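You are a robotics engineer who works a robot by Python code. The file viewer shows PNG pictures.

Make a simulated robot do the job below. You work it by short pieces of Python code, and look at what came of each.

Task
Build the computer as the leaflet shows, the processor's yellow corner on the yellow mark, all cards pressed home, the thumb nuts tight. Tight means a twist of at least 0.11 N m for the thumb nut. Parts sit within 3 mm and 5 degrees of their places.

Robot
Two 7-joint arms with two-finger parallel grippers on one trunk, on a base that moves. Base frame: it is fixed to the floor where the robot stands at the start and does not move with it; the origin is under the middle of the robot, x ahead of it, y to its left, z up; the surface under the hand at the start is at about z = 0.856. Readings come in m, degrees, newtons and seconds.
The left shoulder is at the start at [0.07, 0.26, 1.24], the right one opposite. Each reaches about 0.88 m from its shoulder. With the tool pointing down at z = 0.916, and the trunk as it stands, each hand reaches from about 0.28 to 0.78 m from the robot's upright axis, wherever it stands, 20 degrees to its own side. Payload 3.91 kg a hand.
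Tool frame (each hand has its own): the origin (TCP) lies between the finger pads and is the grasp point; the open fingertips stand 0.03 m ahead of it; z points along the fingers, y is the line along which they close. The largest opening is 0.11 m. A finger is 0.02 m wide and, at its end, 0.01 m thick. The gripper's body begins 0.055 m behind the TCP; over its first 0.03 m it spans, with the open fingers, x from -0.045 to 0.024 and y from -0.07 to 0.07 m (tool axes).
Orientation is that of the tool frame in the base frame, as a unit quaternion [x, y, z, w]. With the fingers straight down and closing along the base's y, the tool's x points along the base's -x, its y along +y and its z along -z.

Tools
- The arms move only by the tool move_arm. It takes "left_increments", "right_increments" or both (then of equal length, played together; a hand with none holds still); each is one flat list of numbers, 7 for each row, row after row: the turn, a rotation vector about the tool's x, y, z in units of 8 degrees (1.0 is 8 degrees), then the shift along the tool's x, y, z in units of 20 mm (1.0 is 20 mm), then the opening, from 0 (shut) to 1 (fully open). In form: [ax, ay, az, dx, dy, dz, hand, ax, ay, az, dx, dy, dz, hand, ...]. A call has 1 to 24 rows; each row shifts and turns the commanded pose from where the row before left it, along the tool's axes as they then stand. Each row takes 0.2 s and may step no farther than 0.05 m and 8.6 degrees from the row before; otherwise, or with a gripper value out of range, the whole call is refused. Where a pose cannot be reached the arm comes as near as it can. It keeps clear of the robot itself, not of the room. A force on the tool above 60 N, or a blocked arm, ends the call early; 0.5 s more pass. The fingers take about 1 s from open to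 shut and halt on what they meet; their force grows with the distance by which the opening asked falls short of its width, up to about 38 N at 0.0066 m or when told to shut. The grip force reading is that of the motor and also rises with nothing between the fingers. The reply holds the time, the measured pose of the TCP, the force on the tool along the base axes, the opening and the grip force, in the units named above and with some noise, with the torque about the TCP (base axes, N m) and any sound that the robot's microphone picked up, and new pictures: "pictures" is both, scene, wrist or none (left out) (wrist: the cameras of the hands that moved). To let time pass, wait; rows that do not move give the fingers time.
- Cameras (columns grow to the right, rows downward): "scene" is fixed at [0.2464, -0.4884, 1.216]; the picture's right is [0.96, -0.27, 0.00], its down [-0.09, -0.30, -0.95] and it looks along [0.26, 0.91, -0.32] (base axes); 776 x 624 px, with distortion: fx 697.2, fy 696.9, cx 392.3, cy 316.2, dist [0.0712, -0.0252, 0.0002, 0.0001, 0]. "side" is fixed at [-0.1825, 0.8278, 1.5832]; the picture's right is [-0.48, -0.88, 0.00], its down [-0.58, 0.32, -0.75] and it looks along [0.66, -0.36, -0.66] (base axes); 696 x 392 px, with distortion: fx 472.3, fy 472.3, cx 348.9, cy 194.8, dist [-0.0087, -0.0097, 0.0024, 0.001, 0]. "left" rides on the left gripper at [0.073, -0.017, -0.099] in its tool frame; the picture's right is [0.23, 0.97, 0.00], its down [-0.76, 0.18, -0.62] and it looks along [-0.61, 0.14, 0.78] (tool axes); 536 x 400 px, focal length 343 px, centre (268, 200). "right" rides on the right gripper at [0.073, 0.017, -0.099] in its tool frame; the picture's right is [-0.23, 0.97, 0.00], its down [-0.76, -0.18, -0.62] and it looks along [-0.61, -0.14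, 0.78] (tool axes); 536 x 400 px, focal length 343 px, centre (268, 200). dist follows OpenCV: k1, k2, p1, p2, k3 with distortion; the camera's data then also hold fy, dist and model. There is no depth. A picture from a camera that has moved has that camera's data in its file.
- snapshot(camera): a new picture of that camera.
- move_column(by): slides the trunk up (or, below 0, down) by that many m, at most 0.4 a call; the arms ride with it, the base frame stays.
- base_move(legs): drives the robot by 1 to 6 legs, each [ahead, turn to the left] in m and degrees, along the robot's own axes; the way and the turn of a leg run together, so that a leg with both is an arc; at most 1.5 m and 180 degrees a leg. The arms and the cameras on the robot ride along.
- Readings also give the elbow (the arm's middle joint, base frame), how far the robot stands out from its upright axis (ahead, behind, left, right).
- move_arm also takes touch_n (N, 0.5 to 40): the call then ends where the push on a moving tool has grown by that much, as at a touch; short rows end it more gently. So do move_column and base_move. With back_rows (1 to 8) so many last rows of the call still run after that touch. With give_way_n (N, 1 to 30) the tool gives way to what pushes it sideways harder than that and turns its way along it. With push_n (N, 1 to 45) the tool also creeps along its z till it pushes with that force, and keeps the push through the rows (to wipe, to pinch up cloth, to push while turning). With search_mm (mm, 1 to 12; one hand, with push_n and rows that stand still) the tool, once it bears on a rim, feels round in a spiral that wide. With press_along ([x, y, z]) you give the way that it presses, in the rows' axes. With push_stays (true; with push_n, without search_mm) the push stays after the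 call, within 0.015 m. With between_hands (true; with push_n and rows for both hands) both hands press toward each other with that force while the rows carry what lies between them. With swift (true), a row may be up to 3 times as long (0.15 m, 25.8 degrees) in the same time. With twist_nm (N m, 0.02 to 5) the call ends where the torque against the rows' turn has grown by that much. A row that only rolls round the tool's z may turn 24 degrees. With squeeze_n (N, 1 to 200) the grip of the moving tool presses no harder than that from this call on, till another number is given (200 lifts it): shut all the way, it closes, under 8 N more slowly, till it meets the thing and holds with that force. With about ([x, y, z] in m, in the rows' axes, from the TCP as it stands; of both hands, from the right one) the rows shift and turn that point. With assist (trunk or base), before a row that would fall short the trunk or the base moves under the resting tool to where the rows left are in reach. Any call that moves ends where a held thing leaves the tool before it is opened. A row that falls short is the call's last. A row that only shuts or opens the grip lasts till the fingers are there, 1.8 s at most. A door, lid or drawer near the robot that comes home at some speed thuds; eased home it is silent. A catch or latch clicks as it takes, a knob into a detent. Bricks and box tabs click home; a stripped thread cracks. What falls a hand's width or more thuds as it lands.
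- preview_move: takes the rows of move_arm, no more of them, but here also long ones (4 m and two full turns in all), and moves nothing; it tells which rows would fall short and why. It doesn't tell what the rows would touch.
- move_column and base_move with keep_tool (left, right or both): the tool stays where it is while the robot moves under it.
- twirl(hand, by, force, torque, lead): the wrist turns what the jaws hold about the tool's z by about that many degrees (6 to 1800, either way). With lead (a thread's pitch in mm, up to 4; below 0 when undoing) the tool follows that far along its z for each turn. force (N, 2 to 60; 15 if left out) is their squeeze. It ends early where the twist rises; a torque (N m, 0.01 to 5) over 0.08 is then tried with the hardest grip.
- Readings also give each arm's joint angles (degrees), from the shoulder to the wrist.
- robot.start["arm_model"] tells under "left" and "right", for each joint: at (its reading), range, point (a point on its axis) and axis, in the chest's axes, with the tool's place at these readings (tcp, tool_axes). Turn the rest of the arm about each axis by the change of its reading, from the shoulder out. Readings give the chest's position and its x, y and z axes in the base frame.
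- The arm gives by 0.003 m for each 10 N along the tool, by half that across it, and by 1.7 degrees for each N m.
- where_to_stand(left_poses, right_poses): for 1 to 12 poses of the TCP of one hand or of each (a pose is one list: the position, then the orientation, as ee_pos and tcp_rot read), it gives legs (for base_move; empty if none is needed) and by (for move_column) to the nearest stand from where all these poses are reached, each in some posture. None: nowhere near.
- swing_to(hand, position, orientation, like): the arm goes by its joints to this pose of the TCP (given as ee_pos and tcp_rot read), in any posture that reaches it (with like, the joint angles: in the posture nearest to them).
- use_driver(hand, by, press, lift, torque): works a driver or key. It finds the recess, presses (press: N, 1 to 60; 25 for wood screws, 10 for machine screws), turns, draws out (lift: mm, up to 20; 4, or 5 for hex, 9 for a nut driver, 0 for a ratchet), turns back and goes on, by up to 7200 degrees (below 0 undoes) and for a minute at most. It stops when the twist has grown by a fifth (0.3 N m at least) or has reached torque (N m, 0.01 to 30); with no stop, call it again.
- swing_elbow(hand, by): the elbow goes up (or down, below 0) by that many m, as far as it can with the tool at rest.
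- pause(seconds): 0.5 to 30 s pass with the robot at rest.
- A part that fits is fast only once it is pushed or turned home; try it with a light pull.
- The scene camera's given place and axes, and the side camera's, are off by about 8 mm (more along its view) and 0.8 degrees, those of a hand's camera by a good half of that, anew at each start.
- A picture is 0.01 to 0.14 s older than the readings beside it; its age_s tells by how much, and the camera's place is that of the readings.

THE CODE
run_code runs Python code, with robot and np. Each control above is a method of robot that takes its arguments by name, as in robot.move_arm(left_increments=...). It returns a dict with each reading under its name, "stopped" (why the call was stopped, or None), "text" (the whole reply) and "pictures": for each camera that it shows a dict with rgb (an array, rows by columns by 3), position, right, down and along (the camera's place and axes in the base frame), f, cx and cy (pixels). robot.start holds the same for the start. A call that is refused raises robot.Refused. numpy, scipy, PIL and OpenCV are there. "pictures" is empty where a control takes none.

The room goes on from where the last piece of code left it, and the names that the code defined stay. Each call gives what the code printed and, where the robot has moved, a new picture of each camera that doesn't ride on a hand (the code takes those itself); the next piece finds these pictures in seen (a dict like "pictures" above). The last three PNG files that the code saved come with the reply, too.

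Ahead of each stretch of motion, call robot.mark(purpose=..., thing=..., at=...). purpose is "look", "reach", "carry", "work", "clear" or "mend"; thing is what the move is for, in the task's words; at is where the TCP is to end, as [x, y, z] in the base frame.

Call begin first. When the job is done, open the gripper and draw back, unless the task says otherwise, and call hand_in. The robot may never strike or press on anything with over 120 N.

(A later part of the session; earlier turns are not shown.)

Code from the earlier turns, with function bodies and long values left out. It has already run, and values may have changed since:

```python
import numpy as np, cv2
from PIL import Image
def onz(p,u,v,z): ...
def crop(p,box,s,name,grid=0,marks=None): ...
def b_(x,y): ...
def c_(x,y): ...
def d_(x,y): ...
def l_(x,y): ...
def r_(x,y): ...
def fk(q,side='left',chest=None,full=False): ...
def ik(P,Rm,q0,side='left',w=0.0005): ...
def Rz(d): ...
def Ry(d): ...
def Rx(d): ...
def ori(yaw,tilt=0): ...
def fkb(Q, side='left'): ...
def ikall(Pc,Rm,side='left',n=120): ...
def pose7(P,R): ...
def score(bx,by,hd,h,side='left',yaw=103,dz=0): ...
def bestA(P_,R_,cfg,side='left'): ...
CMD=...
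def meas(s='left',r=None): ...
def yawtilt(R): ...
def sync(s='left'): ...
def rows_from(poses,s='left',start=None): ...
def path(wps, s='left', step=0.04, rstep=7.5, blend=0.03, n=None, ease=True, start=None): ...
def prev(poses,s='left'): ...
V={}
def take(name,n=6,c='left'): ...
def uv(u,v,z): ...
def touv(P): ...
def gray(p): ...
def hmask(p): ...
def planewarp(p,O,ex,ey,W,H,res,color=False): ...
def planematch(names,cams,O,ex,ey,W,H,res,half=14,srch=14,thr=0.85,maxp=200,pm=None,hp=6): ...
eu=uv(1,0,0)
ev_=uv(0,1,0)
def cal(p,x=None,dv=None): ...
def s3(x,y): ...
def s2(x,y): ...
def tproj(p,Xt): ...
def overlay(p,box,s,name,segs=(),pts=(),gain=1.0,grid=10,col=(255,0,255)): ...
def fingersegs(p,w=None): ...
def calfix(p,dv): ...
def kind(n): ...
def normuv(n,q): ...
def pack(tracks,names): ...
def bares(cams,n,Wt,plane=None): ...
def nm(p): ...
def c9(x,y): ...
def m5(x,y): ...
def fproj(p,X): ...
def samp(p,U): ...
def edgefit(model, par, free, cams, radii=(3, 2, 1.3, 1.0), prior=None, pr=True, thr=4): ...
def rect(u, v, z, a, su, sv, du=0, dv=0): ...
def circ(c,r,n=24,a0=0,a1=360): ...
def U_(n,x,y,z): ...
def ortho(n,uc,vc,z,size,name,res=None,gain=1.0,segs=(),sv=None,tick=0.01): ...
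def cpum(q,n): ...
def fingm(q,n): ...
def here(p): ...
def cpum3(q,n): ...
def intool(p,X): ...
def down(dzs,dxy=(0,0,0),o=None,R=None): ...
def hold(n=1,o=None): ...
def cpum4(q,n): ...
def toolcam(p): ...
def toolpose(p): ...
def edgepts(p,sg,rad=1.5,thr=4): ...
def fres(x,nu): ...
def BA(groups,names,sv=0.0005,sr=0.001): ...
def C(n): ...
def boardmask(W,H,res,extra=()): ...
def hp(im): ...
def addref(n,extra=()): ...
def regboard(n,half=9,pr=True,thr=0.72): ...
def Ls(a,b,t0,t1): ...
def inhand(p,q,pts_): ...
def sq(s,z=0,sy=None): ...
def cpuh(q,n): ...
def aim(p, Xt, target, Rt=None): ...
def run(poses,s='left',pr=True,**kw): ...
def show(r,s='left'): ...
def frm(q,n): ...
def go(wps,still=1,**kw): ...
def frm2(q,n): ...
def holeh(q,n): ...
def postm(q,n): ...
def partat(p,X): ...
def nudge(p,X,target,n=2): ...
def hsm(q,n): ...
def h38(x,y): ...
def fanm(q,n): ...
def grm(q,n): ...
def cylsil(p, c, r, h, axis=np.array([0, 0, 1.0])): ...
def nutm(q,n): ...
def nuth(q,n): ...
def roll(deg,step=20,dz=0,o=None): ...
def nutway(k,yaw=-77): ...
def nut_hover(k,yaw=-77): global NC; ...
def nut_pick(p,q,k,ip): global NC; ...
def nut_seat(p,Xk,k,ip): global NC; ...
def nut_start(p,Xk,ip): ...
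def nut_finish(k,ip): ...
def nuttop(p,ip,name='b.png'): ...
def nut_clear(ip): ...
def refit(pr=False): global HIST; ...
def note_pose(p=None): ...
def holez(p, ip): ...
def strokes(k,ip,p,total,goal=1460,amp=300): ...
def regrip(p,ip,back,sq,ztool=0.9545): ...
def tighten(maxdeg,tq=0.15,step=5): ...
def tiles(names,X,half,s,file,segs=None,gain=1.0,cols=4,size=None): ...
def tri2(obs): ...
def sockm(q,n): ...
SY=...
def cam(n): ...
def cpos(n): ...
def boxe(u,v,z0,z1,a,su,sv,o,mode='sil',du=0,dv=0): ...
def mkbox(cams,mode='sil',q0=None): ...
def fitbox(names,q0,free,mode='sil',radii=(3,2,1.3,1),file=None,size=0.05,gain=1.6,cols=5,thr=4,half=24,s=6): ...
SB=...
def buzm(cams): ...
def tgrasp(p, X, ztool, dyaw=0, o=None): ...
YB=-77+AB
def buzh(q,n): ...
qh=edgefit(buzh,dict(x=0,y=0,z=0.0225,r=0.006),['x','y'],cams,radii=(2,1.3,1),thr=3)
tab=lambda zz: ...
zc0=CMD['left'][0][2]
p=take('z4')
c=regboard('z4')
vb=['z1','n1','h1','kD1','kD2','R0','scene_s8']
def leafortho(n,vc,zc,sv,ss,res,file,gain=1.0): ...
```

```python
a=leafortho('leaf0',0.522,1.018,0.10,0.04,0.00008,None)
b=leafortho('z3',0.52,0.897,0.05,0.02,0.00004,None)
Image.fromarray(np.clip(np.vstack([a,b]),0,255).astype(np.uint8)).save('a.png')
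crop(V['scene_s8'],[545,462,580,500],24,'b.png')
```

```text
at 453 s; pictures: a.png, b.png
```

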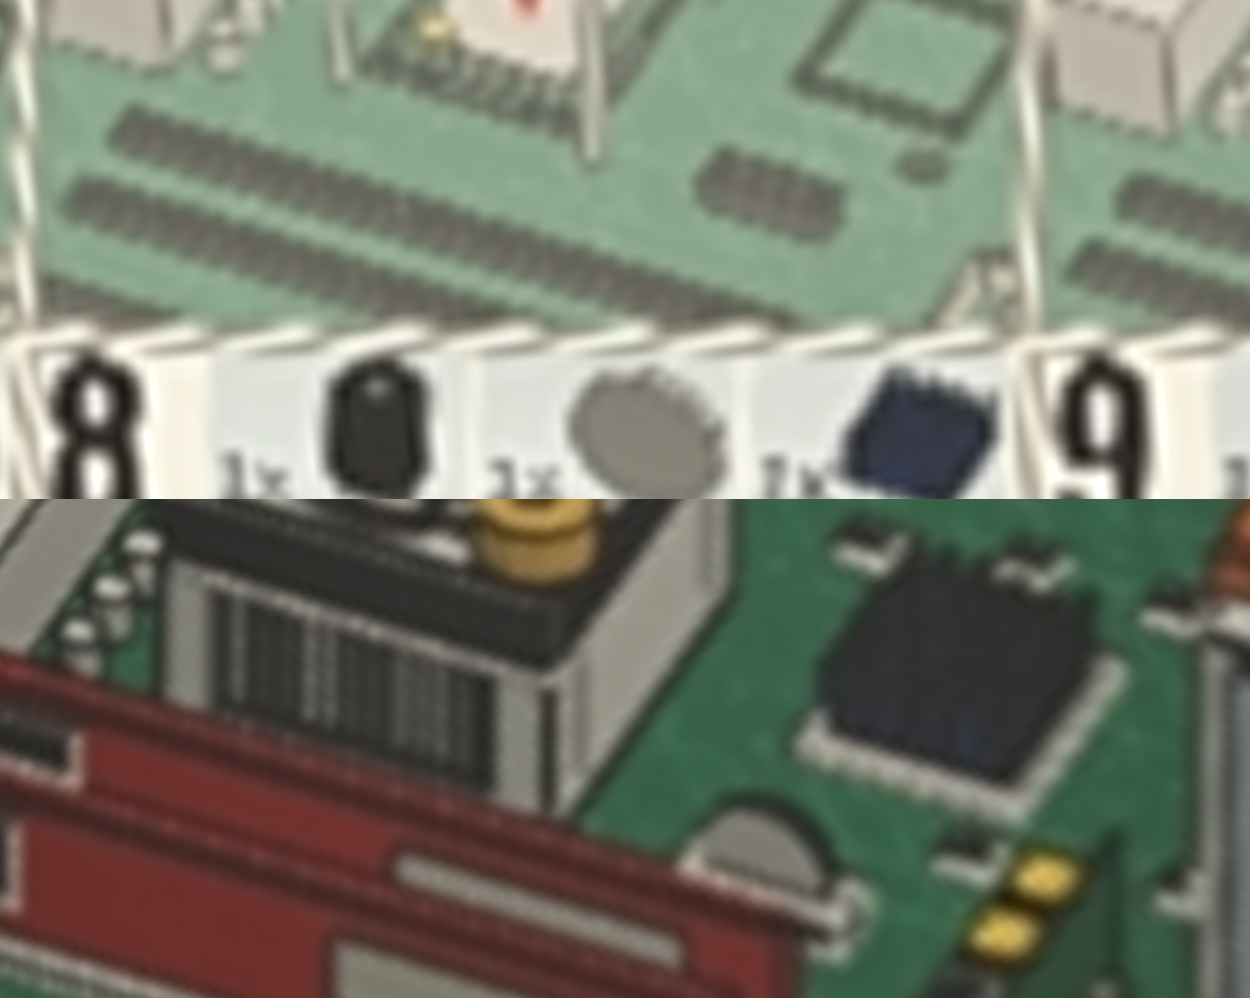

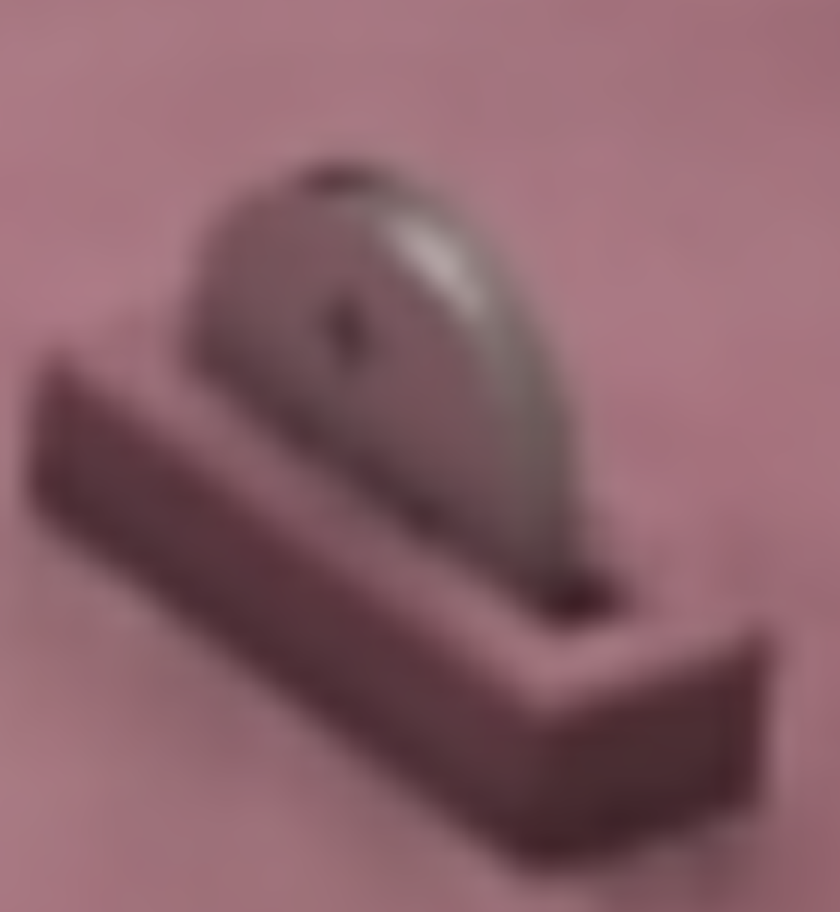

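```python
robot.mark(purpose="clear",thing="buzzer",at=uv(SY['u'],SY['v'],0.96).tolist())
run(hold(1,0.2))
HIST=[]; note_pose()
BT=np.array([0.5627,-0.1015,0.876])
P_,R_=CMD['left']
robot.mark(purpose="reach",thing="battery",at=uv(BT[0],BT[1],0.896).tolist())
wps=[(P_+[0,0,0.06],None,0.2),(uv(0.56,0.33,0.975),ori(-77),0.2),(uv(BT[0]-0.001,BT[1],0.965),ori(-77),0.2),(uv(BT[0]-0.001,BT[1],0.917),ori(-77),0.2)]
prev(path(wps,step=0.045,blend=0.06))
go(wps)
p=take('t1'); here(p); note_pose(p)
c=C('t1')
overlay(c,[0,0,536,400],2.4,'a.png',grid=50)
q=fitbox(['t1'],dict(u=BT[0],v=BT[1],z0=0.856,z=0.8635,a=0,su=0.0118,sv=0.030),['u','v','z','su','sv'],mode='all',file='b.png',size=0.045,cols=1,half=40,s=11,gain=1.0)
```

```text
t=453.9 uv=[0.5799 0.5017 0.9072] ypr=[-75.37, -0.02, 0.16] dP=[ 0.4  0.4 -1.6] F=[-0.4, -1.0, -0.5] T=[0.04, 0.0, -0.01] w=0.0217 g=0.1 q=[77.1, 76.5, -119.7, 77.9, -47.8, 5.1, 24.7]
refit [ 0.4  0.4 -1.6] [ 0.02 -0.16 -0.12]
every row is in reach
t=458.1 uv=[ 0.5598 -0.1028  0.918 ] ypr=[-76.76, 0.16, 0.02] dP=[-1.9 -1.3  1. ] F=[0.0, -0.3, -0.6] T=[-0.01, 0.0, -0.01] w=0.0217 g=0.0 q=[77.2, 7.1, -107.5, 73.2, -68.2, -6.9, 85.9]
tool uv [ 0.561  -0.1026  0.9186] [-7.682e+01  1.100e-01  6.000e-02] err vs cmd (uv mm) [-0.7 -1.1  1.6]
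refit [-0.4 -0.5  1.1] [-0.06 -0.04 -0.  ]
{'u': 0.5632, 'v': -0.1024, 'z': 0.8611, 'su': 0.0121, 'sv': 0.0326} n 108 med 0.22
at 458 s; pictures: scene, side, a.png, b.png
```

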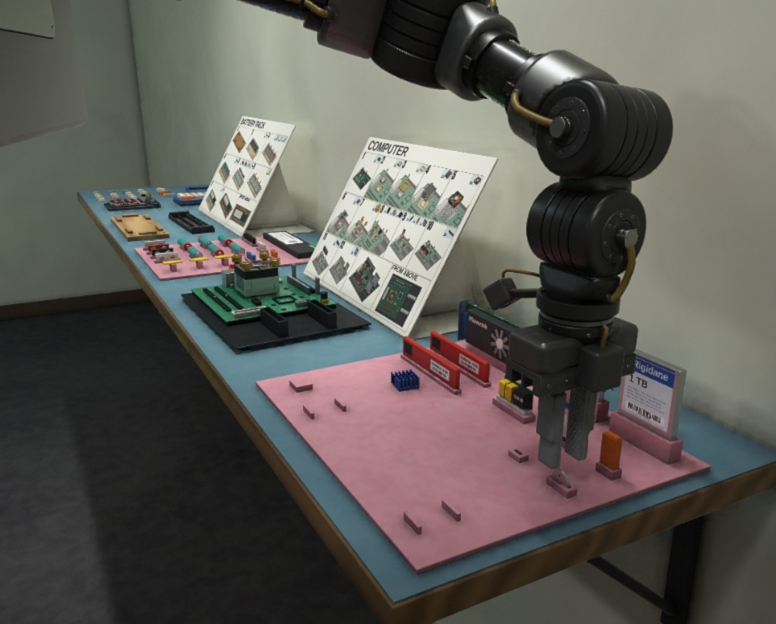

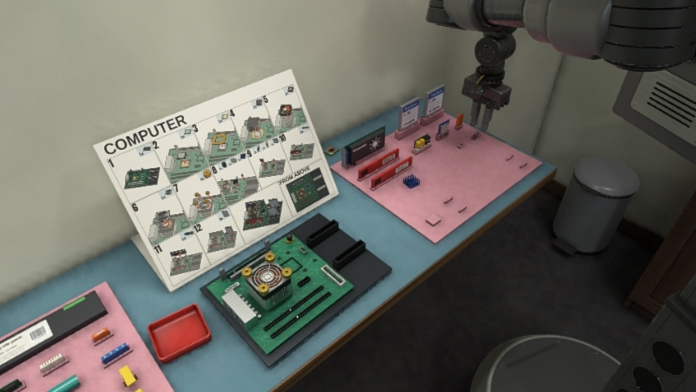

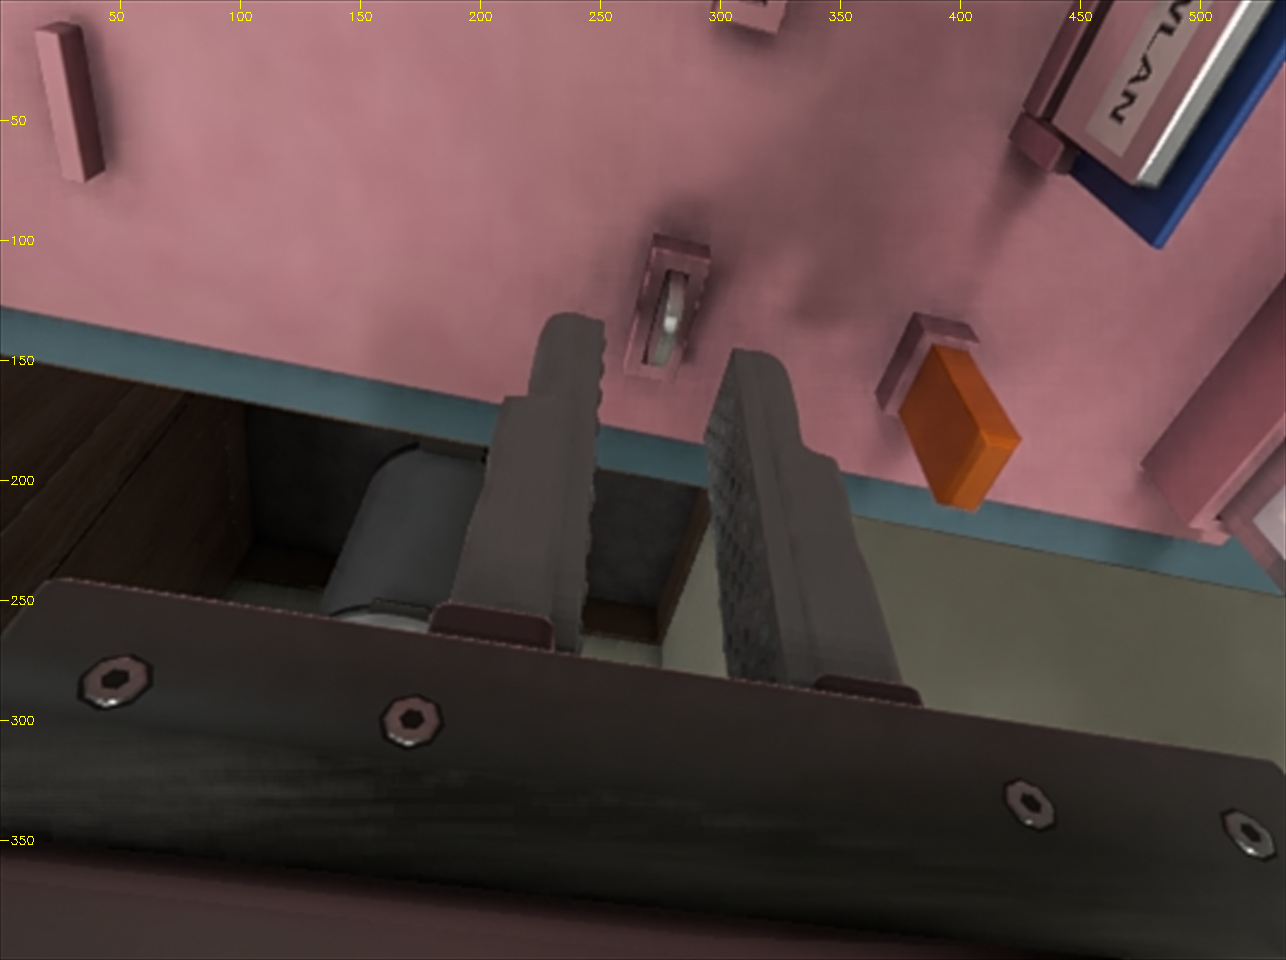

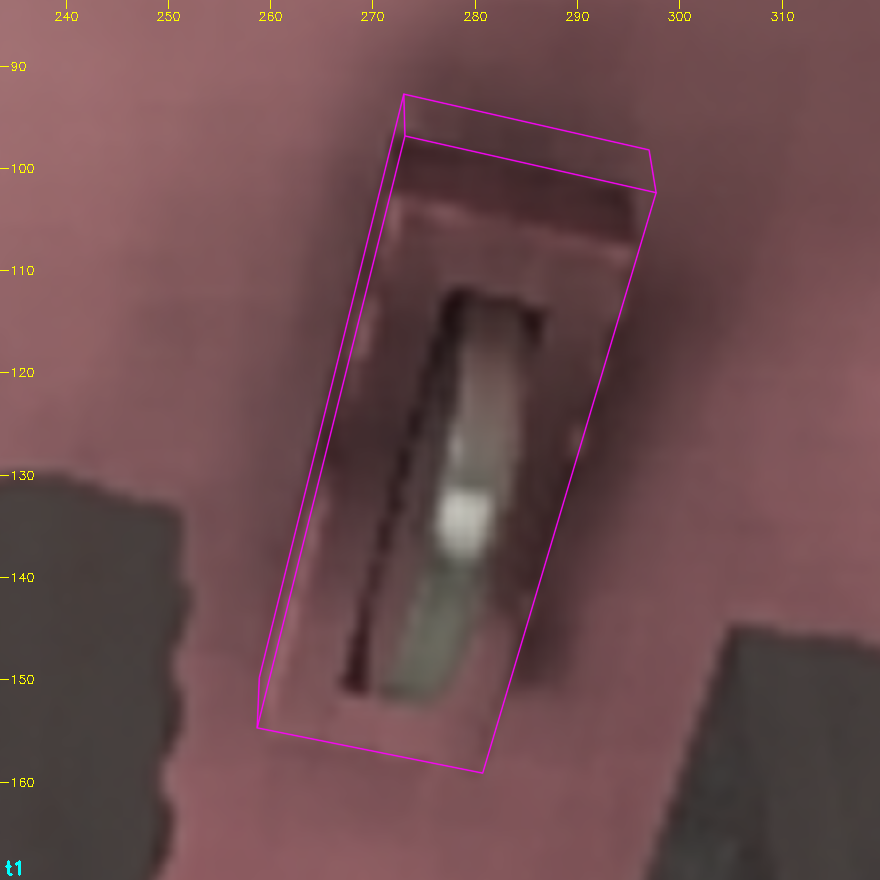

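```python
q=fitbox(['t1'],dict(u=0.5632,v=-0.1038,z0=0.856,z=0.863,a=0,su=0.0118,sv=0.030),['u','v','z','su','sv'],mode='all',radii=(1.5,1))
for x,y in [(277.5,111.5),(287,114),(267,151)]: print(U_('t1',x,y,q['z']))
def coin(c0,ax,r,t,a0,a1,n=10):
    # rim arcs of an upright coin: centre c0, axis ax (horizontal)
    e=np.cross([0,0,1.],ax); th=np.radians(np.linspace(a0,a1,n+1))
    return [c0+s*t/2*ax+r*(np.outer(np.cos(th),e)+np.outer(np.sin(th),[0,0,1.])) for s in(-1,1)]
def coinm(q,n): 
    c0=uv(q['u'],q['v'],q['z']); sg=coin(c0,eu,0.010,0.003,10,125)
    return sg
cb=dict(u=0.5632,v=-0.1038,z=0.866)
overlay(c,[245,85,315,165],11,'b.png',coinm(cb,0)+mkbox({'t1':c},'all',q)(q,'t1'),gain=1.2)
take('scene_t1',6,'scene')
overlay(C('scene_t1'),[540,455,585,505],16,'a.png',coin(uv(cb['u'],cb['v'],cb['z']),eu,0.010,0.003,0,180))
```

```text
{'u': 0.5632, 'v': -0.1035, 'z': 0.8631, 'su': 0.0113, 'sv': 0.0307} n 107 med 0.17
[ 0.5607 -0.092   0.8631]
[ 0.5655 -0.0922  0.8631]
[ 0.5607 -0.1144  0.8631]
at 458 s; pictures: b.png, a.png
```

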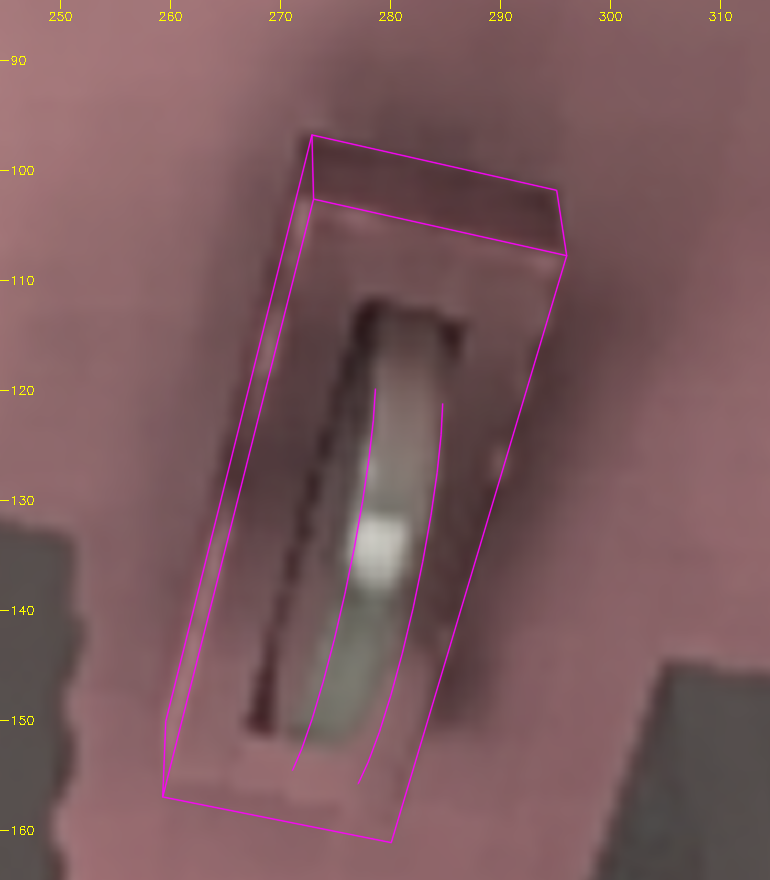

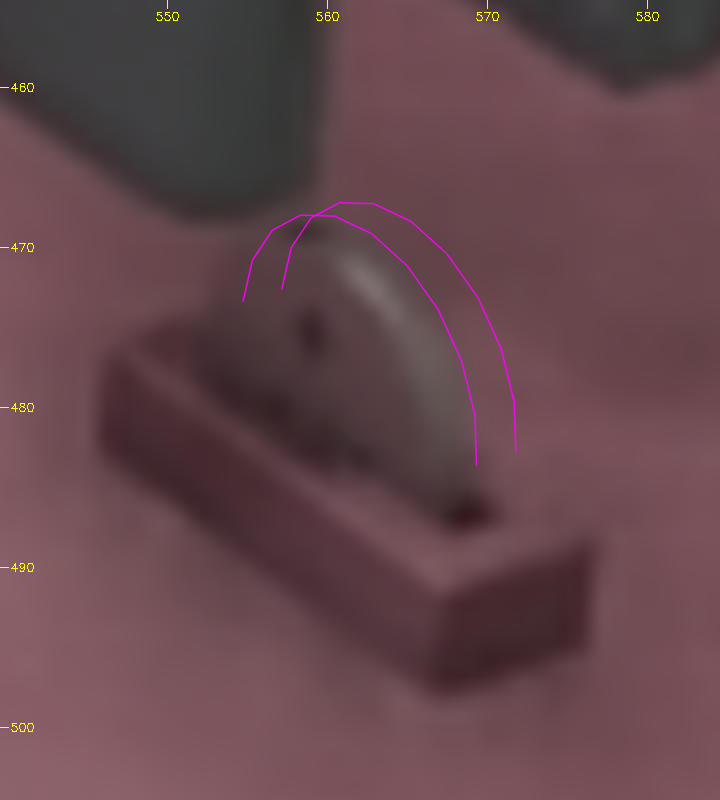

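```python
run(tgrasp(c,uv(0.5629,-0.1027,0.866),0.030))
r=run(hold(1,0.0),squeeze_n=30)
p=take('t2'); here(p)
c=C('t2')
overlay(c,[220,100,330,200],10,'a.png',coinm(dict(u=0.5629,v=-0.1027,z=0.866),0),gain=1.6)
```

```text
move uv mm [  1.9  -0.2 -22.6]
t=459.2 uv=[ 0.563  -0.1031  0.8966] ypr=[-76.76, 0.0, 0.0] dP=[-0.2 -0.9  1. ] F=[0.3, 0.5, -0.6] T=[0.02, 0.01, 0.02] w=0.0217 g=0.0 q=[74.9, 6.1, -108.5, 69.2, -66.1, -7.2, 83.3]
t=460.3 uv=[ 0.5638 -0.1022  0.8967] ypr=[-76.76, 0.16, 0.02] dP=[ 0.5 -0.   1.1] F=[-0.1, 0.3, 0.0] T=[0.01, 0.03, -0.05] w=0.0022 g=38.2 q=[75.0, 6.1, -108.5, 69.2, -66.2, -7.1, 83.3]
tool uv [ 0.5634 -0.1023  0.8961] [-7.678e+01  8.000e-02  1.000e-02] err vs cmd (uv mm) [ 0.2 -0.1  0.6]
at 460 s; pictures: scene, side, a.png
```

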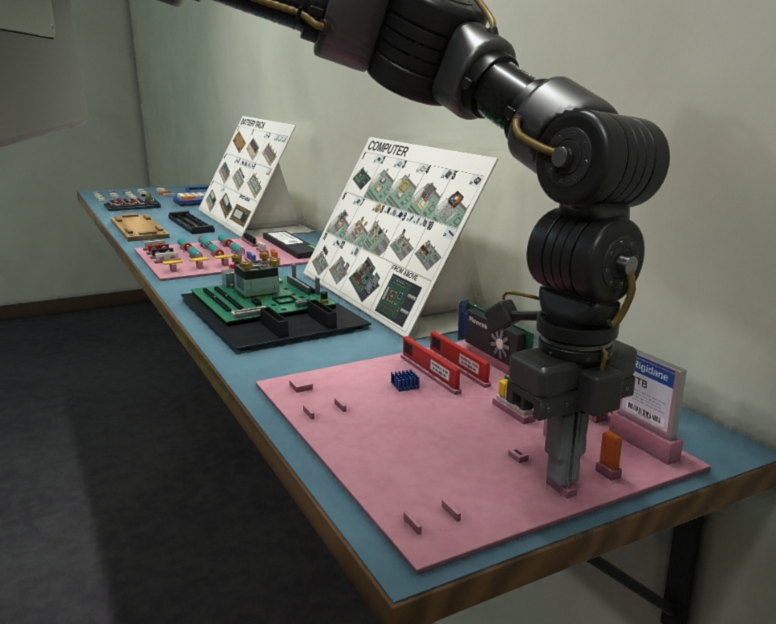

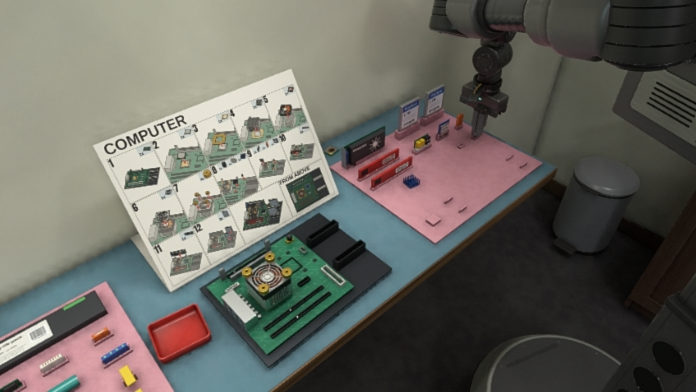

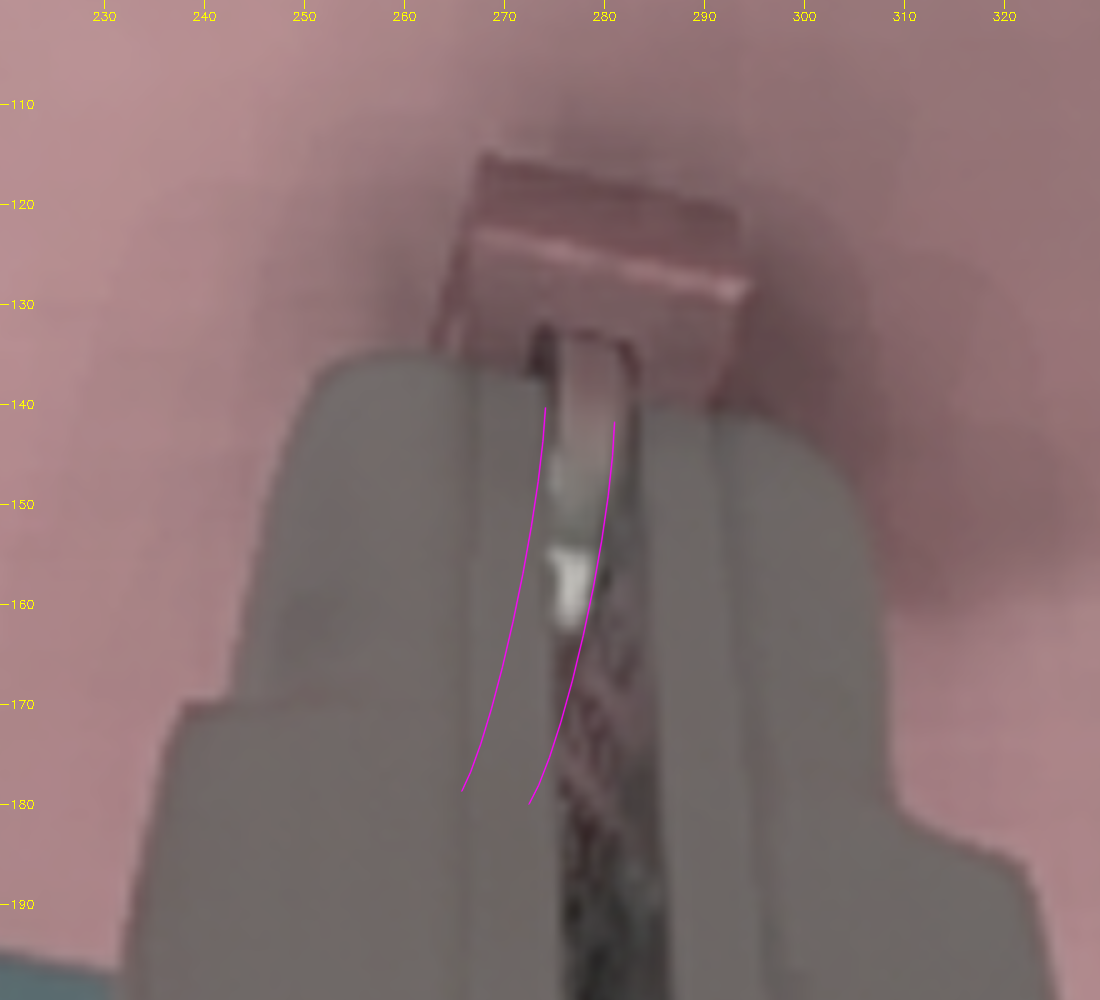

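```python
note_pose(p)
robot.mark(purpose="carry",thing="battery",at=uv(SB['u'],SB['v'],0.9085).tolist())
P_,R_=CMD['left']
def carry(wps,lift=(0.003,0.007),**kw):
    ps=down([-d for d in lift]); P0,R0=CMD['left']
    ps2=path(wps,step=0.045,blend=0.06,start=(ps[-1][0],ps[-1][1]))
    allp=ps+ps2+[ps2[-1]]
    t=robot.preview_move(left_increments=rows_from(allp[:24],'left'))['text']
    if 'every row is in reach' not in t: print(t); return None
    return run(allp,**kw)
wps=[(P_+[0,0,0.075],None,None),(uv(0.50,0.33,0.975),ori(YB),None),(uv(SB['u'],SB['v']-0.001,0.972),ori(YB),None),(uv(SB['u'],SB['v']-0.001,0.921),ori(YB),None)]
carry(wps)
p=take('t3'); here(p); c=regboard('t3')
overlay(c,[0,0,536,400],2.4,'a.png',sockm(SB,0),grid=50)
overlay(c,[240,90,320,190],10,'b.png',sockm(SB,0),gain=1.8)
take('scene_t3',6,'scene'); crop(V['scene_t3'],[220,240,320,330],10,'c.png',10)
```

```text
refit [ 0.2 -0.   0.2] [0.   0.01 0.04]
t=465.3 uv=[0.4785 0.5443 0.9222] ypr=[-75.46, 0.23, 0.11] dP=[1.7 1.  1.2] F=[0.7, 0.4, -0.1] T=[0.03, -0.01, -0.01] w=0.0022 g=37.5 q=[73.2, 92.6, -116.6, 92.7, -46.5, -1.3, 20.1]
tool uv [0.4784 0.5451 0.9218] [-75.32   0.22   0.08] err vs cmd (uv mm) [1.6 1.8 0.8]
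reg t3 n 59 inl 50 med 0.22 shift uv mm [-0.89 -0.51 -0.18] rot [ 0.   -0.01 -0.05] tool [0.4775 0.5446 0.9216] [-75.37   0.22   0.09]
at 465 s; pictures: scene, side, a.png, b.png, c.png
```

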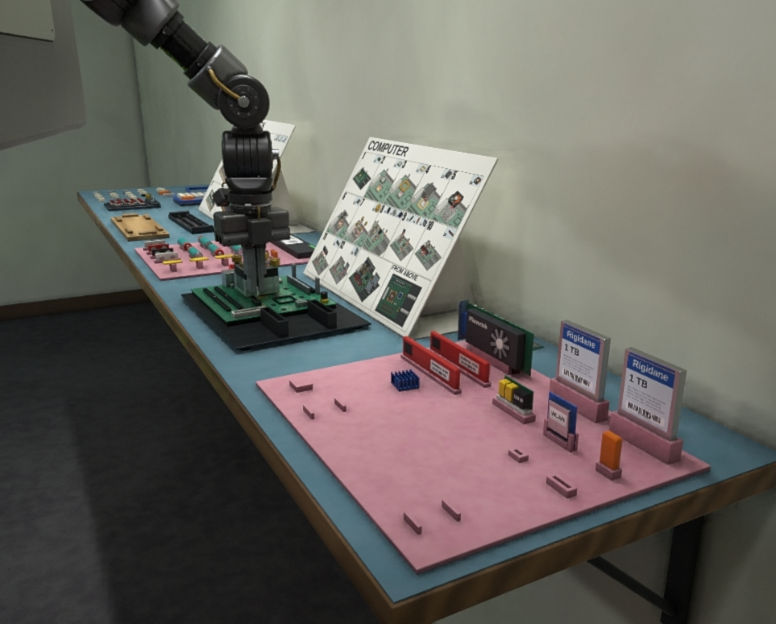

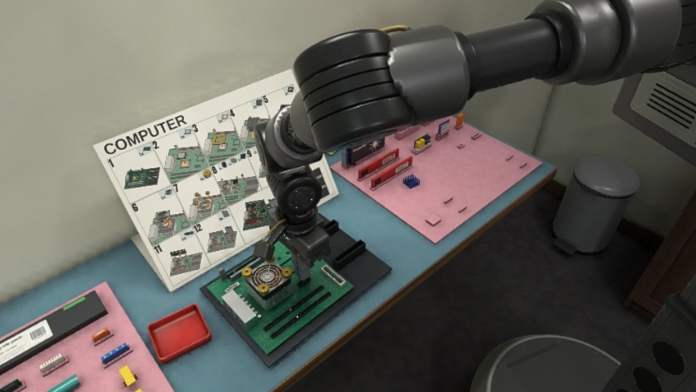

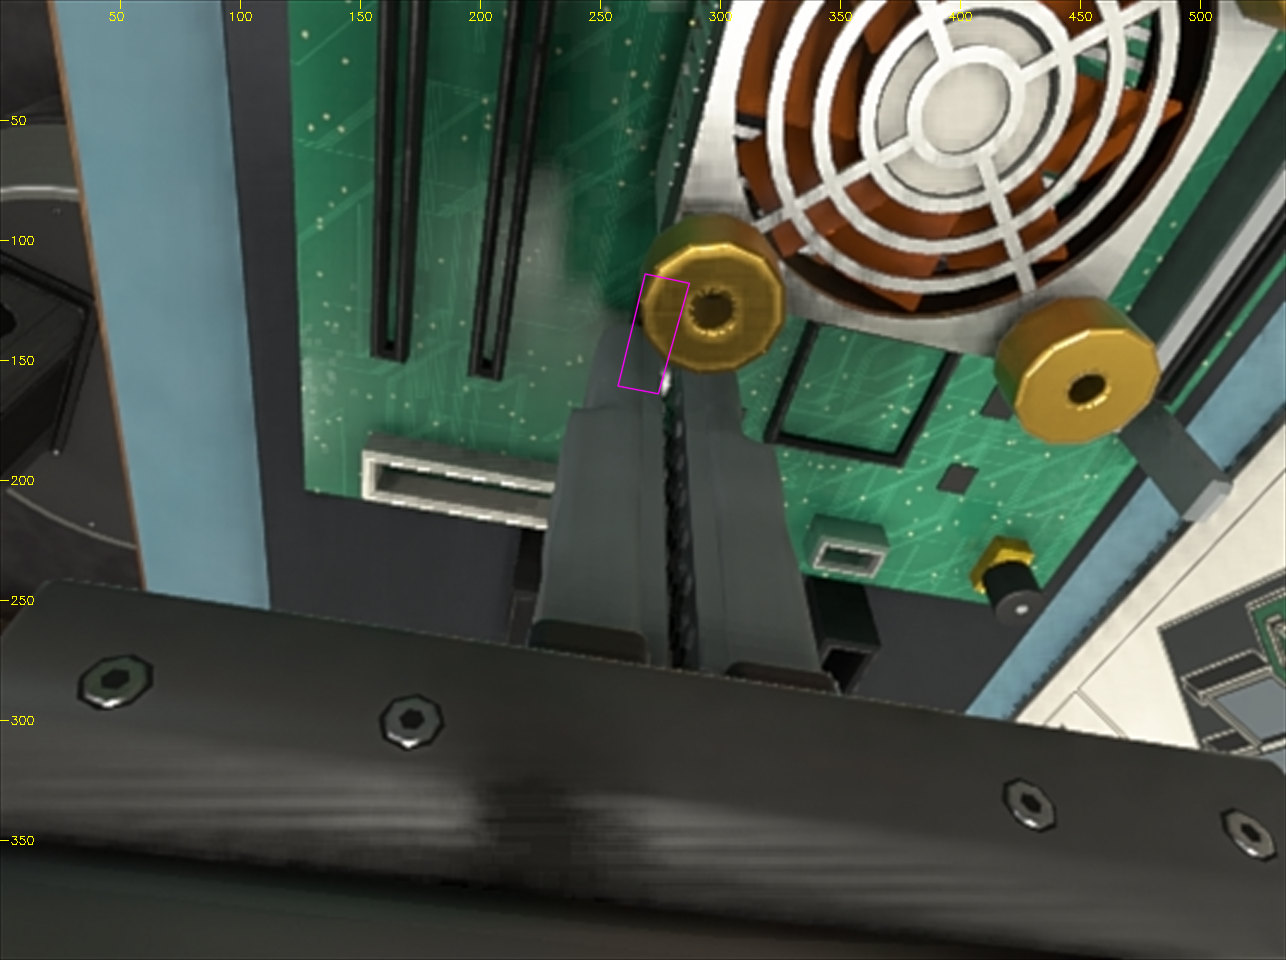

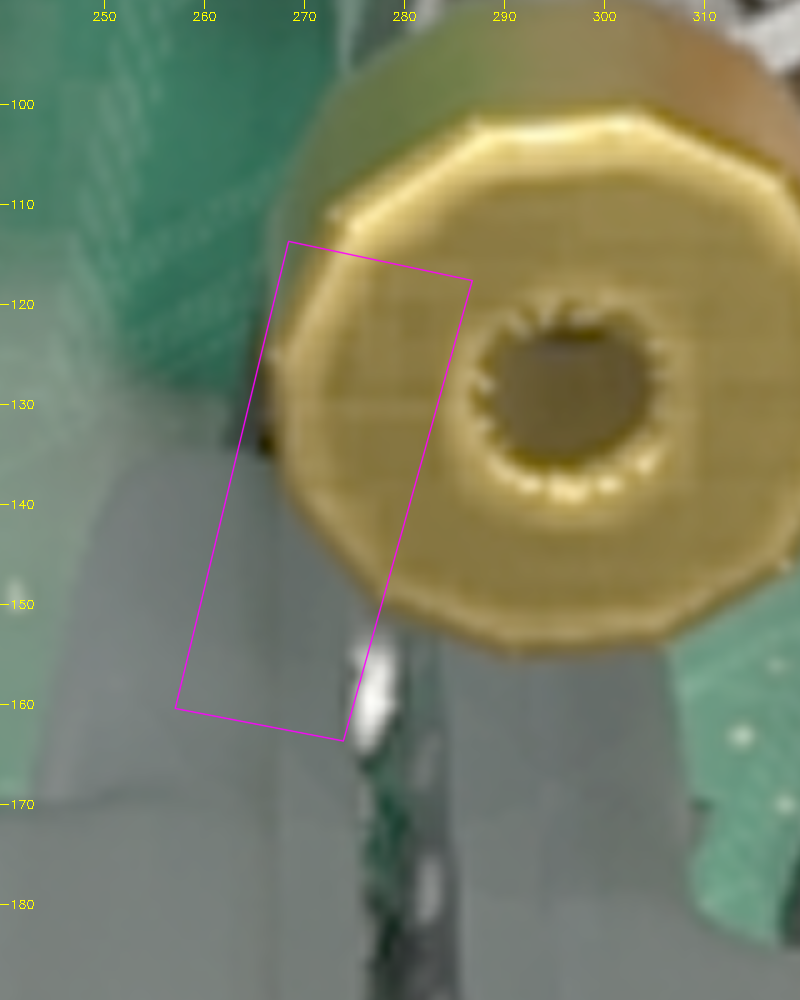

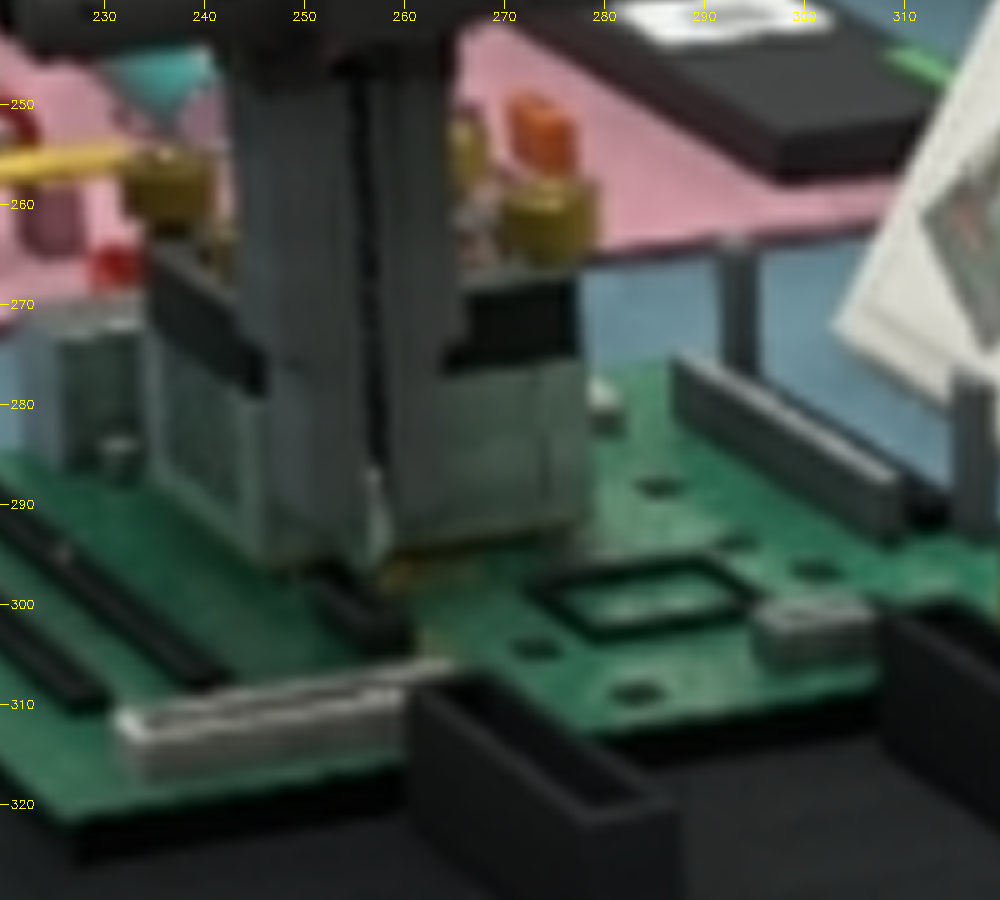

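```python
c2=C('t2'); e=onz(c2,278,133.3,0.8631); print('slot end in tool',intool(c2,e))
XB=np.array([intool(c2,e)[0]*1e-3-0.0112+0.0004,0.0002,0.040])
d=np.array([SB['u'],SB['v']])-partat(c,XB)[:2]; print(XB,d*1e3,partat(c,XB))
note_pose(V['t3']); zc0=CMD['left'][0][2]
r=run(down([0.002,0.002,0.002,0.002,0.0015,0.001,0.001,0.001,0.001,0.001,0.001],dxy=uv(d[0],d[1],0)),touch_n=6)
p=take('t4'); here(p); c=regboard('t4'); print('bottom at',partat(c,XB), 'cmd drop',zc0-CMD['left'][0][2])
take('scene_t4',6,'scene'); crop(V['scene_t4'],[220,240,320,330],10,'c.png',10)
```

```text
slot end in tool [10.58 -0.46 33.05]
[-0.00022  0.0002   0.04   ] [-0.96363619 -0.24235476] [0.47773407 0.54450242 0.88164382]
refit [0.8 0.5 0.5] [ 0.04  0.   -0.06]
t=467.4 uv=[0.4771 0.5444 0.9129] ypr=[-75.3, 0.21, 0.27] dP=[0.5 0.9 0. ] F=[0.3, -0.1, -1.6] T=[-0.02, -0.01, -0.02] w=0.0022 g=37.7 q=[71.9, 91.8, -117.6, 92.2, -44.1, -1.4, 20.5]
   > stopped in row 8 (left hand): the force on the tool changed by as much as was asked; the commanded pose now lies on the row's line, as far along as the tool got
tool uv [0.4765 0.544  0.9132] [-75.29   0.24   0.17] err vs cmd (uv mm) [-0.1  0.4  0.3]
reg t4 n 56 inl 46 med 0.23 shift uv mm [ 0.1   0.54 -0.65] rot [ 0.02 -0.02 -0.06] tool [0.4766 0.5445 0.9125] [-75.35   0.26   0.2 ]
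bottom at [0.47689776 0.54446733 0.87254713] cmd drop 0.008558254102595253
at 467 s; pictures: scene, side, c.png
```

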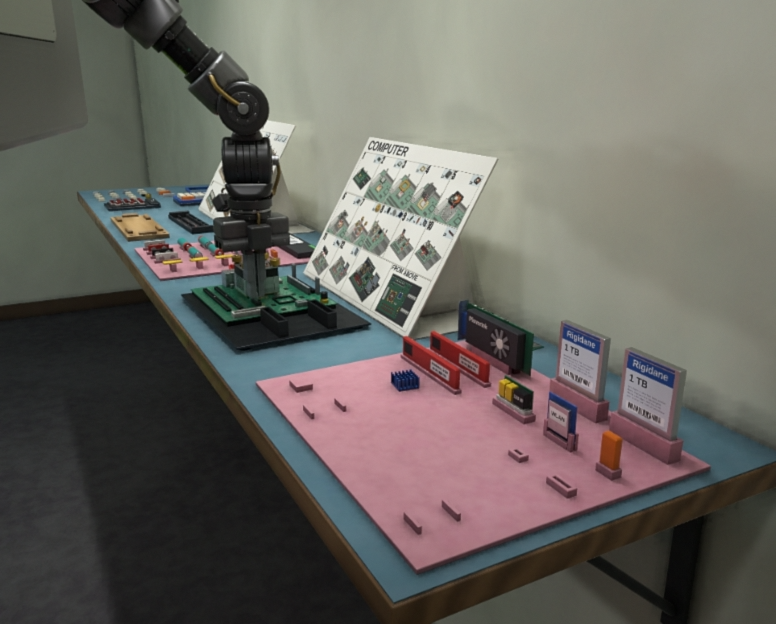

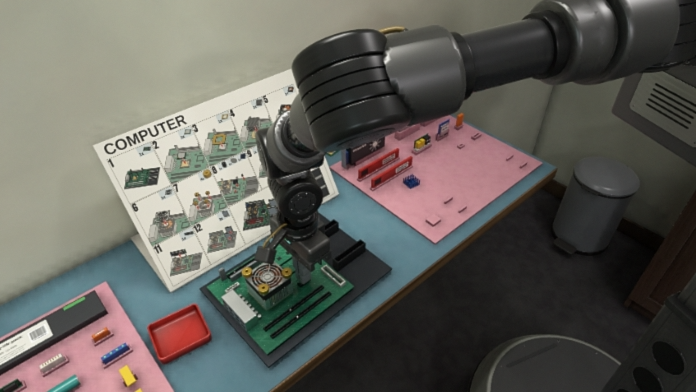

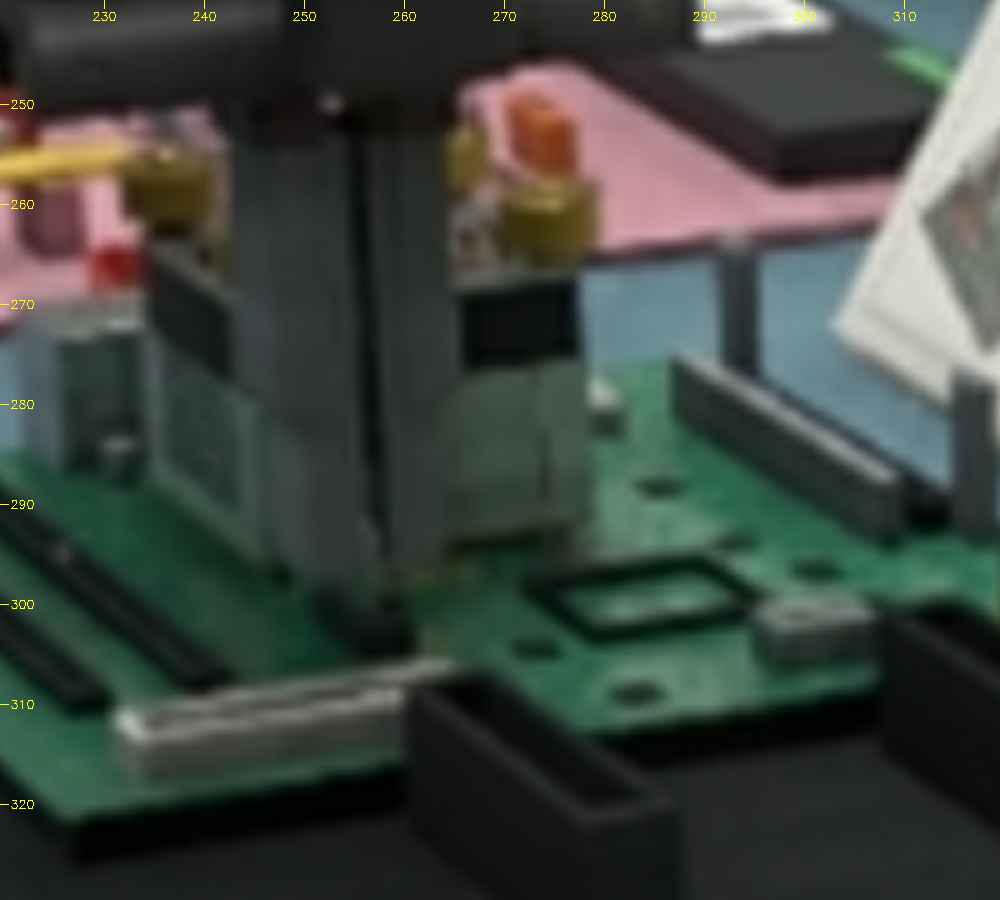

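```python
robot.mark(purpose="work",thing="battery",at=uv(SB['u'],SB['v'],0.9085).tolist())
zc0=CMD['left'][0][2]
r=run(down([0.0015]*7),touch_n=16)
p=take('t5'); here(p); c=regboard('t5'); print('bottom at',partat(c,XB), 'cmd drop',zc0-CMD['left'][0][2])
take('scene_t5',6,'scene'); crop(V['scene_t5'],[220,240,320,330],10,'c.png',10)
```

```text
t=469.6 uv=[0.4747 0.5439 0.9087] ypr=[-75.3, 0.6, 0.4] dP=[-1.9  0.3  0. ] F=[0.0, 1.0, 2.9] T=[0.01, -0.02, -0.03] w=0.0022 g=37.9 q=[71.0, 91.2, -117.8, 91.9, -43.1, -1.6, 20.8]
   > heard: snap
   > stopped in row 7 (left hand): the force on the tool changed by as much as was asked; the commanded pose now lies on the row's line, as far along as the tool got
tool uv [0.4754 0.5436 0.9095] [-75.26   0.55   0.39] err vs cmd (uv mm) [-1.1  0.   0.8]
reg t5 n 58 inl 44 med 0.24 shift uv mm [ 1.03  0.25 -0.78] rot [-0.    0.04 -0.03] tool [0.4765 0.5438 0.9087] [-75.29   0.55   0.35]
bottom at [0.47691719 0.54399155 0.86869933] cmd drop 0.0042000000000000925
at 470 s; pictures: scene, side, c.png
```

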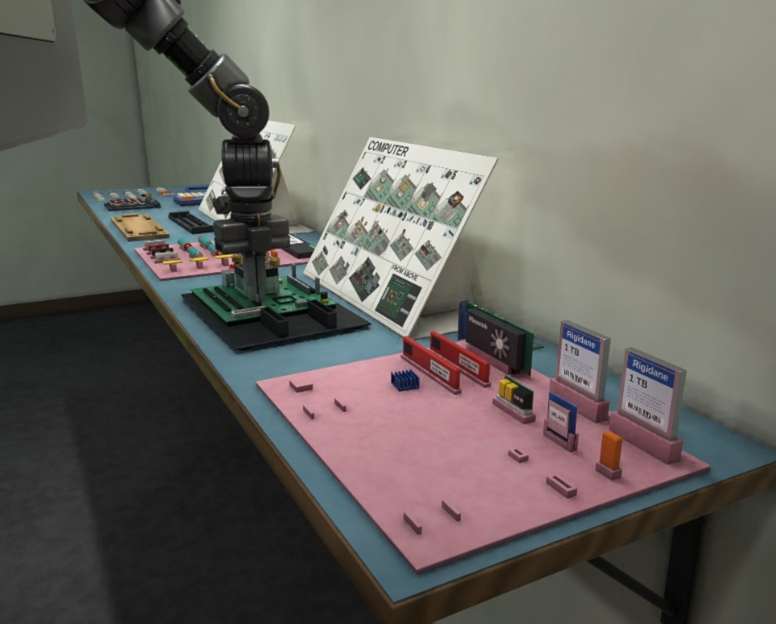

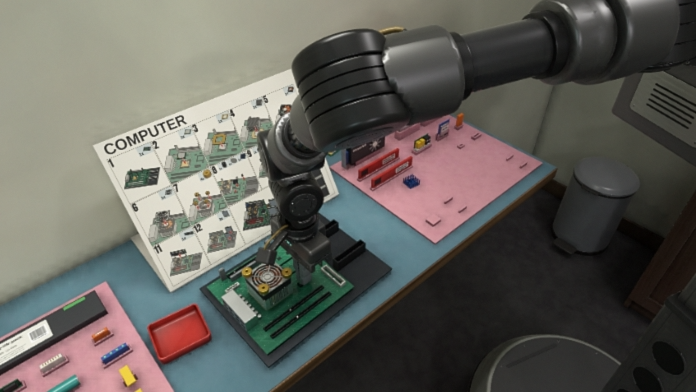

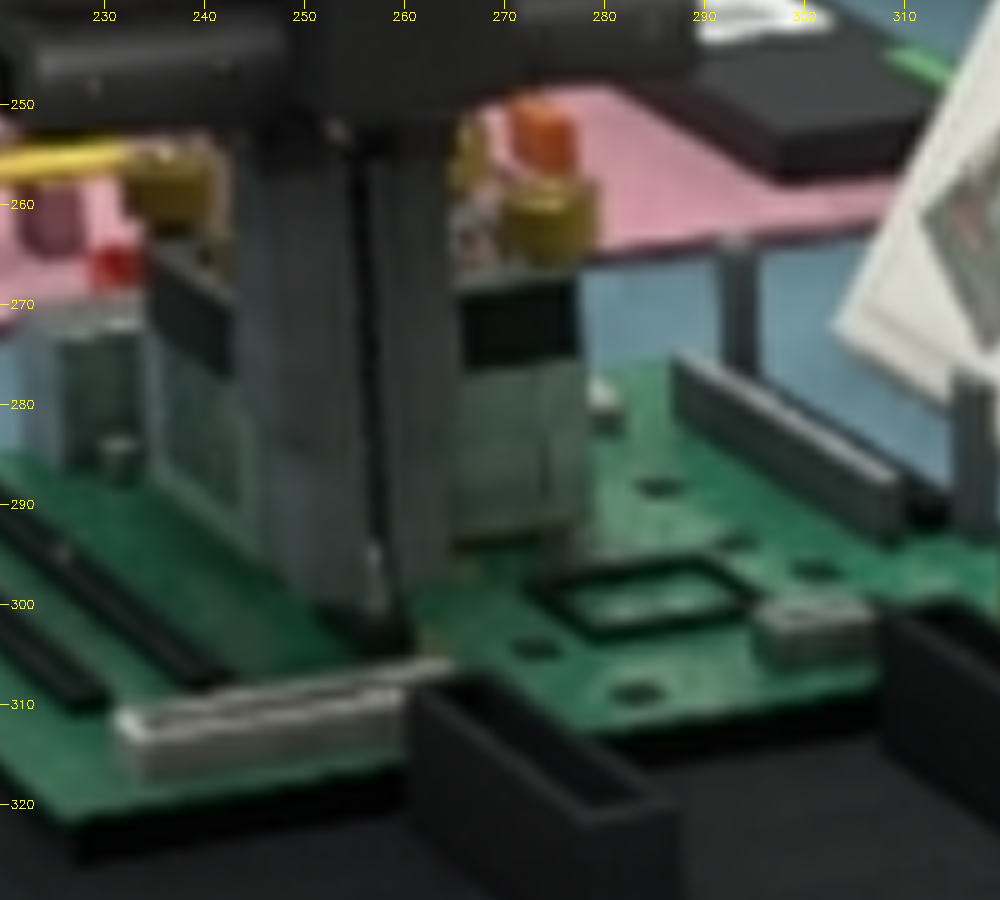

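```python
vb=['m1','m2','m3','m4','f1','f2','k1','k2','kB1','kB2','kC1','kC2','g1','n1','high','scene_s8']
tiles(vb,uv(0.548,0.172,0.862),24,7,'a.png',cols=4,gain=1.8,size=0.06)
```

```text
at 470 s; pictures: a.png
```

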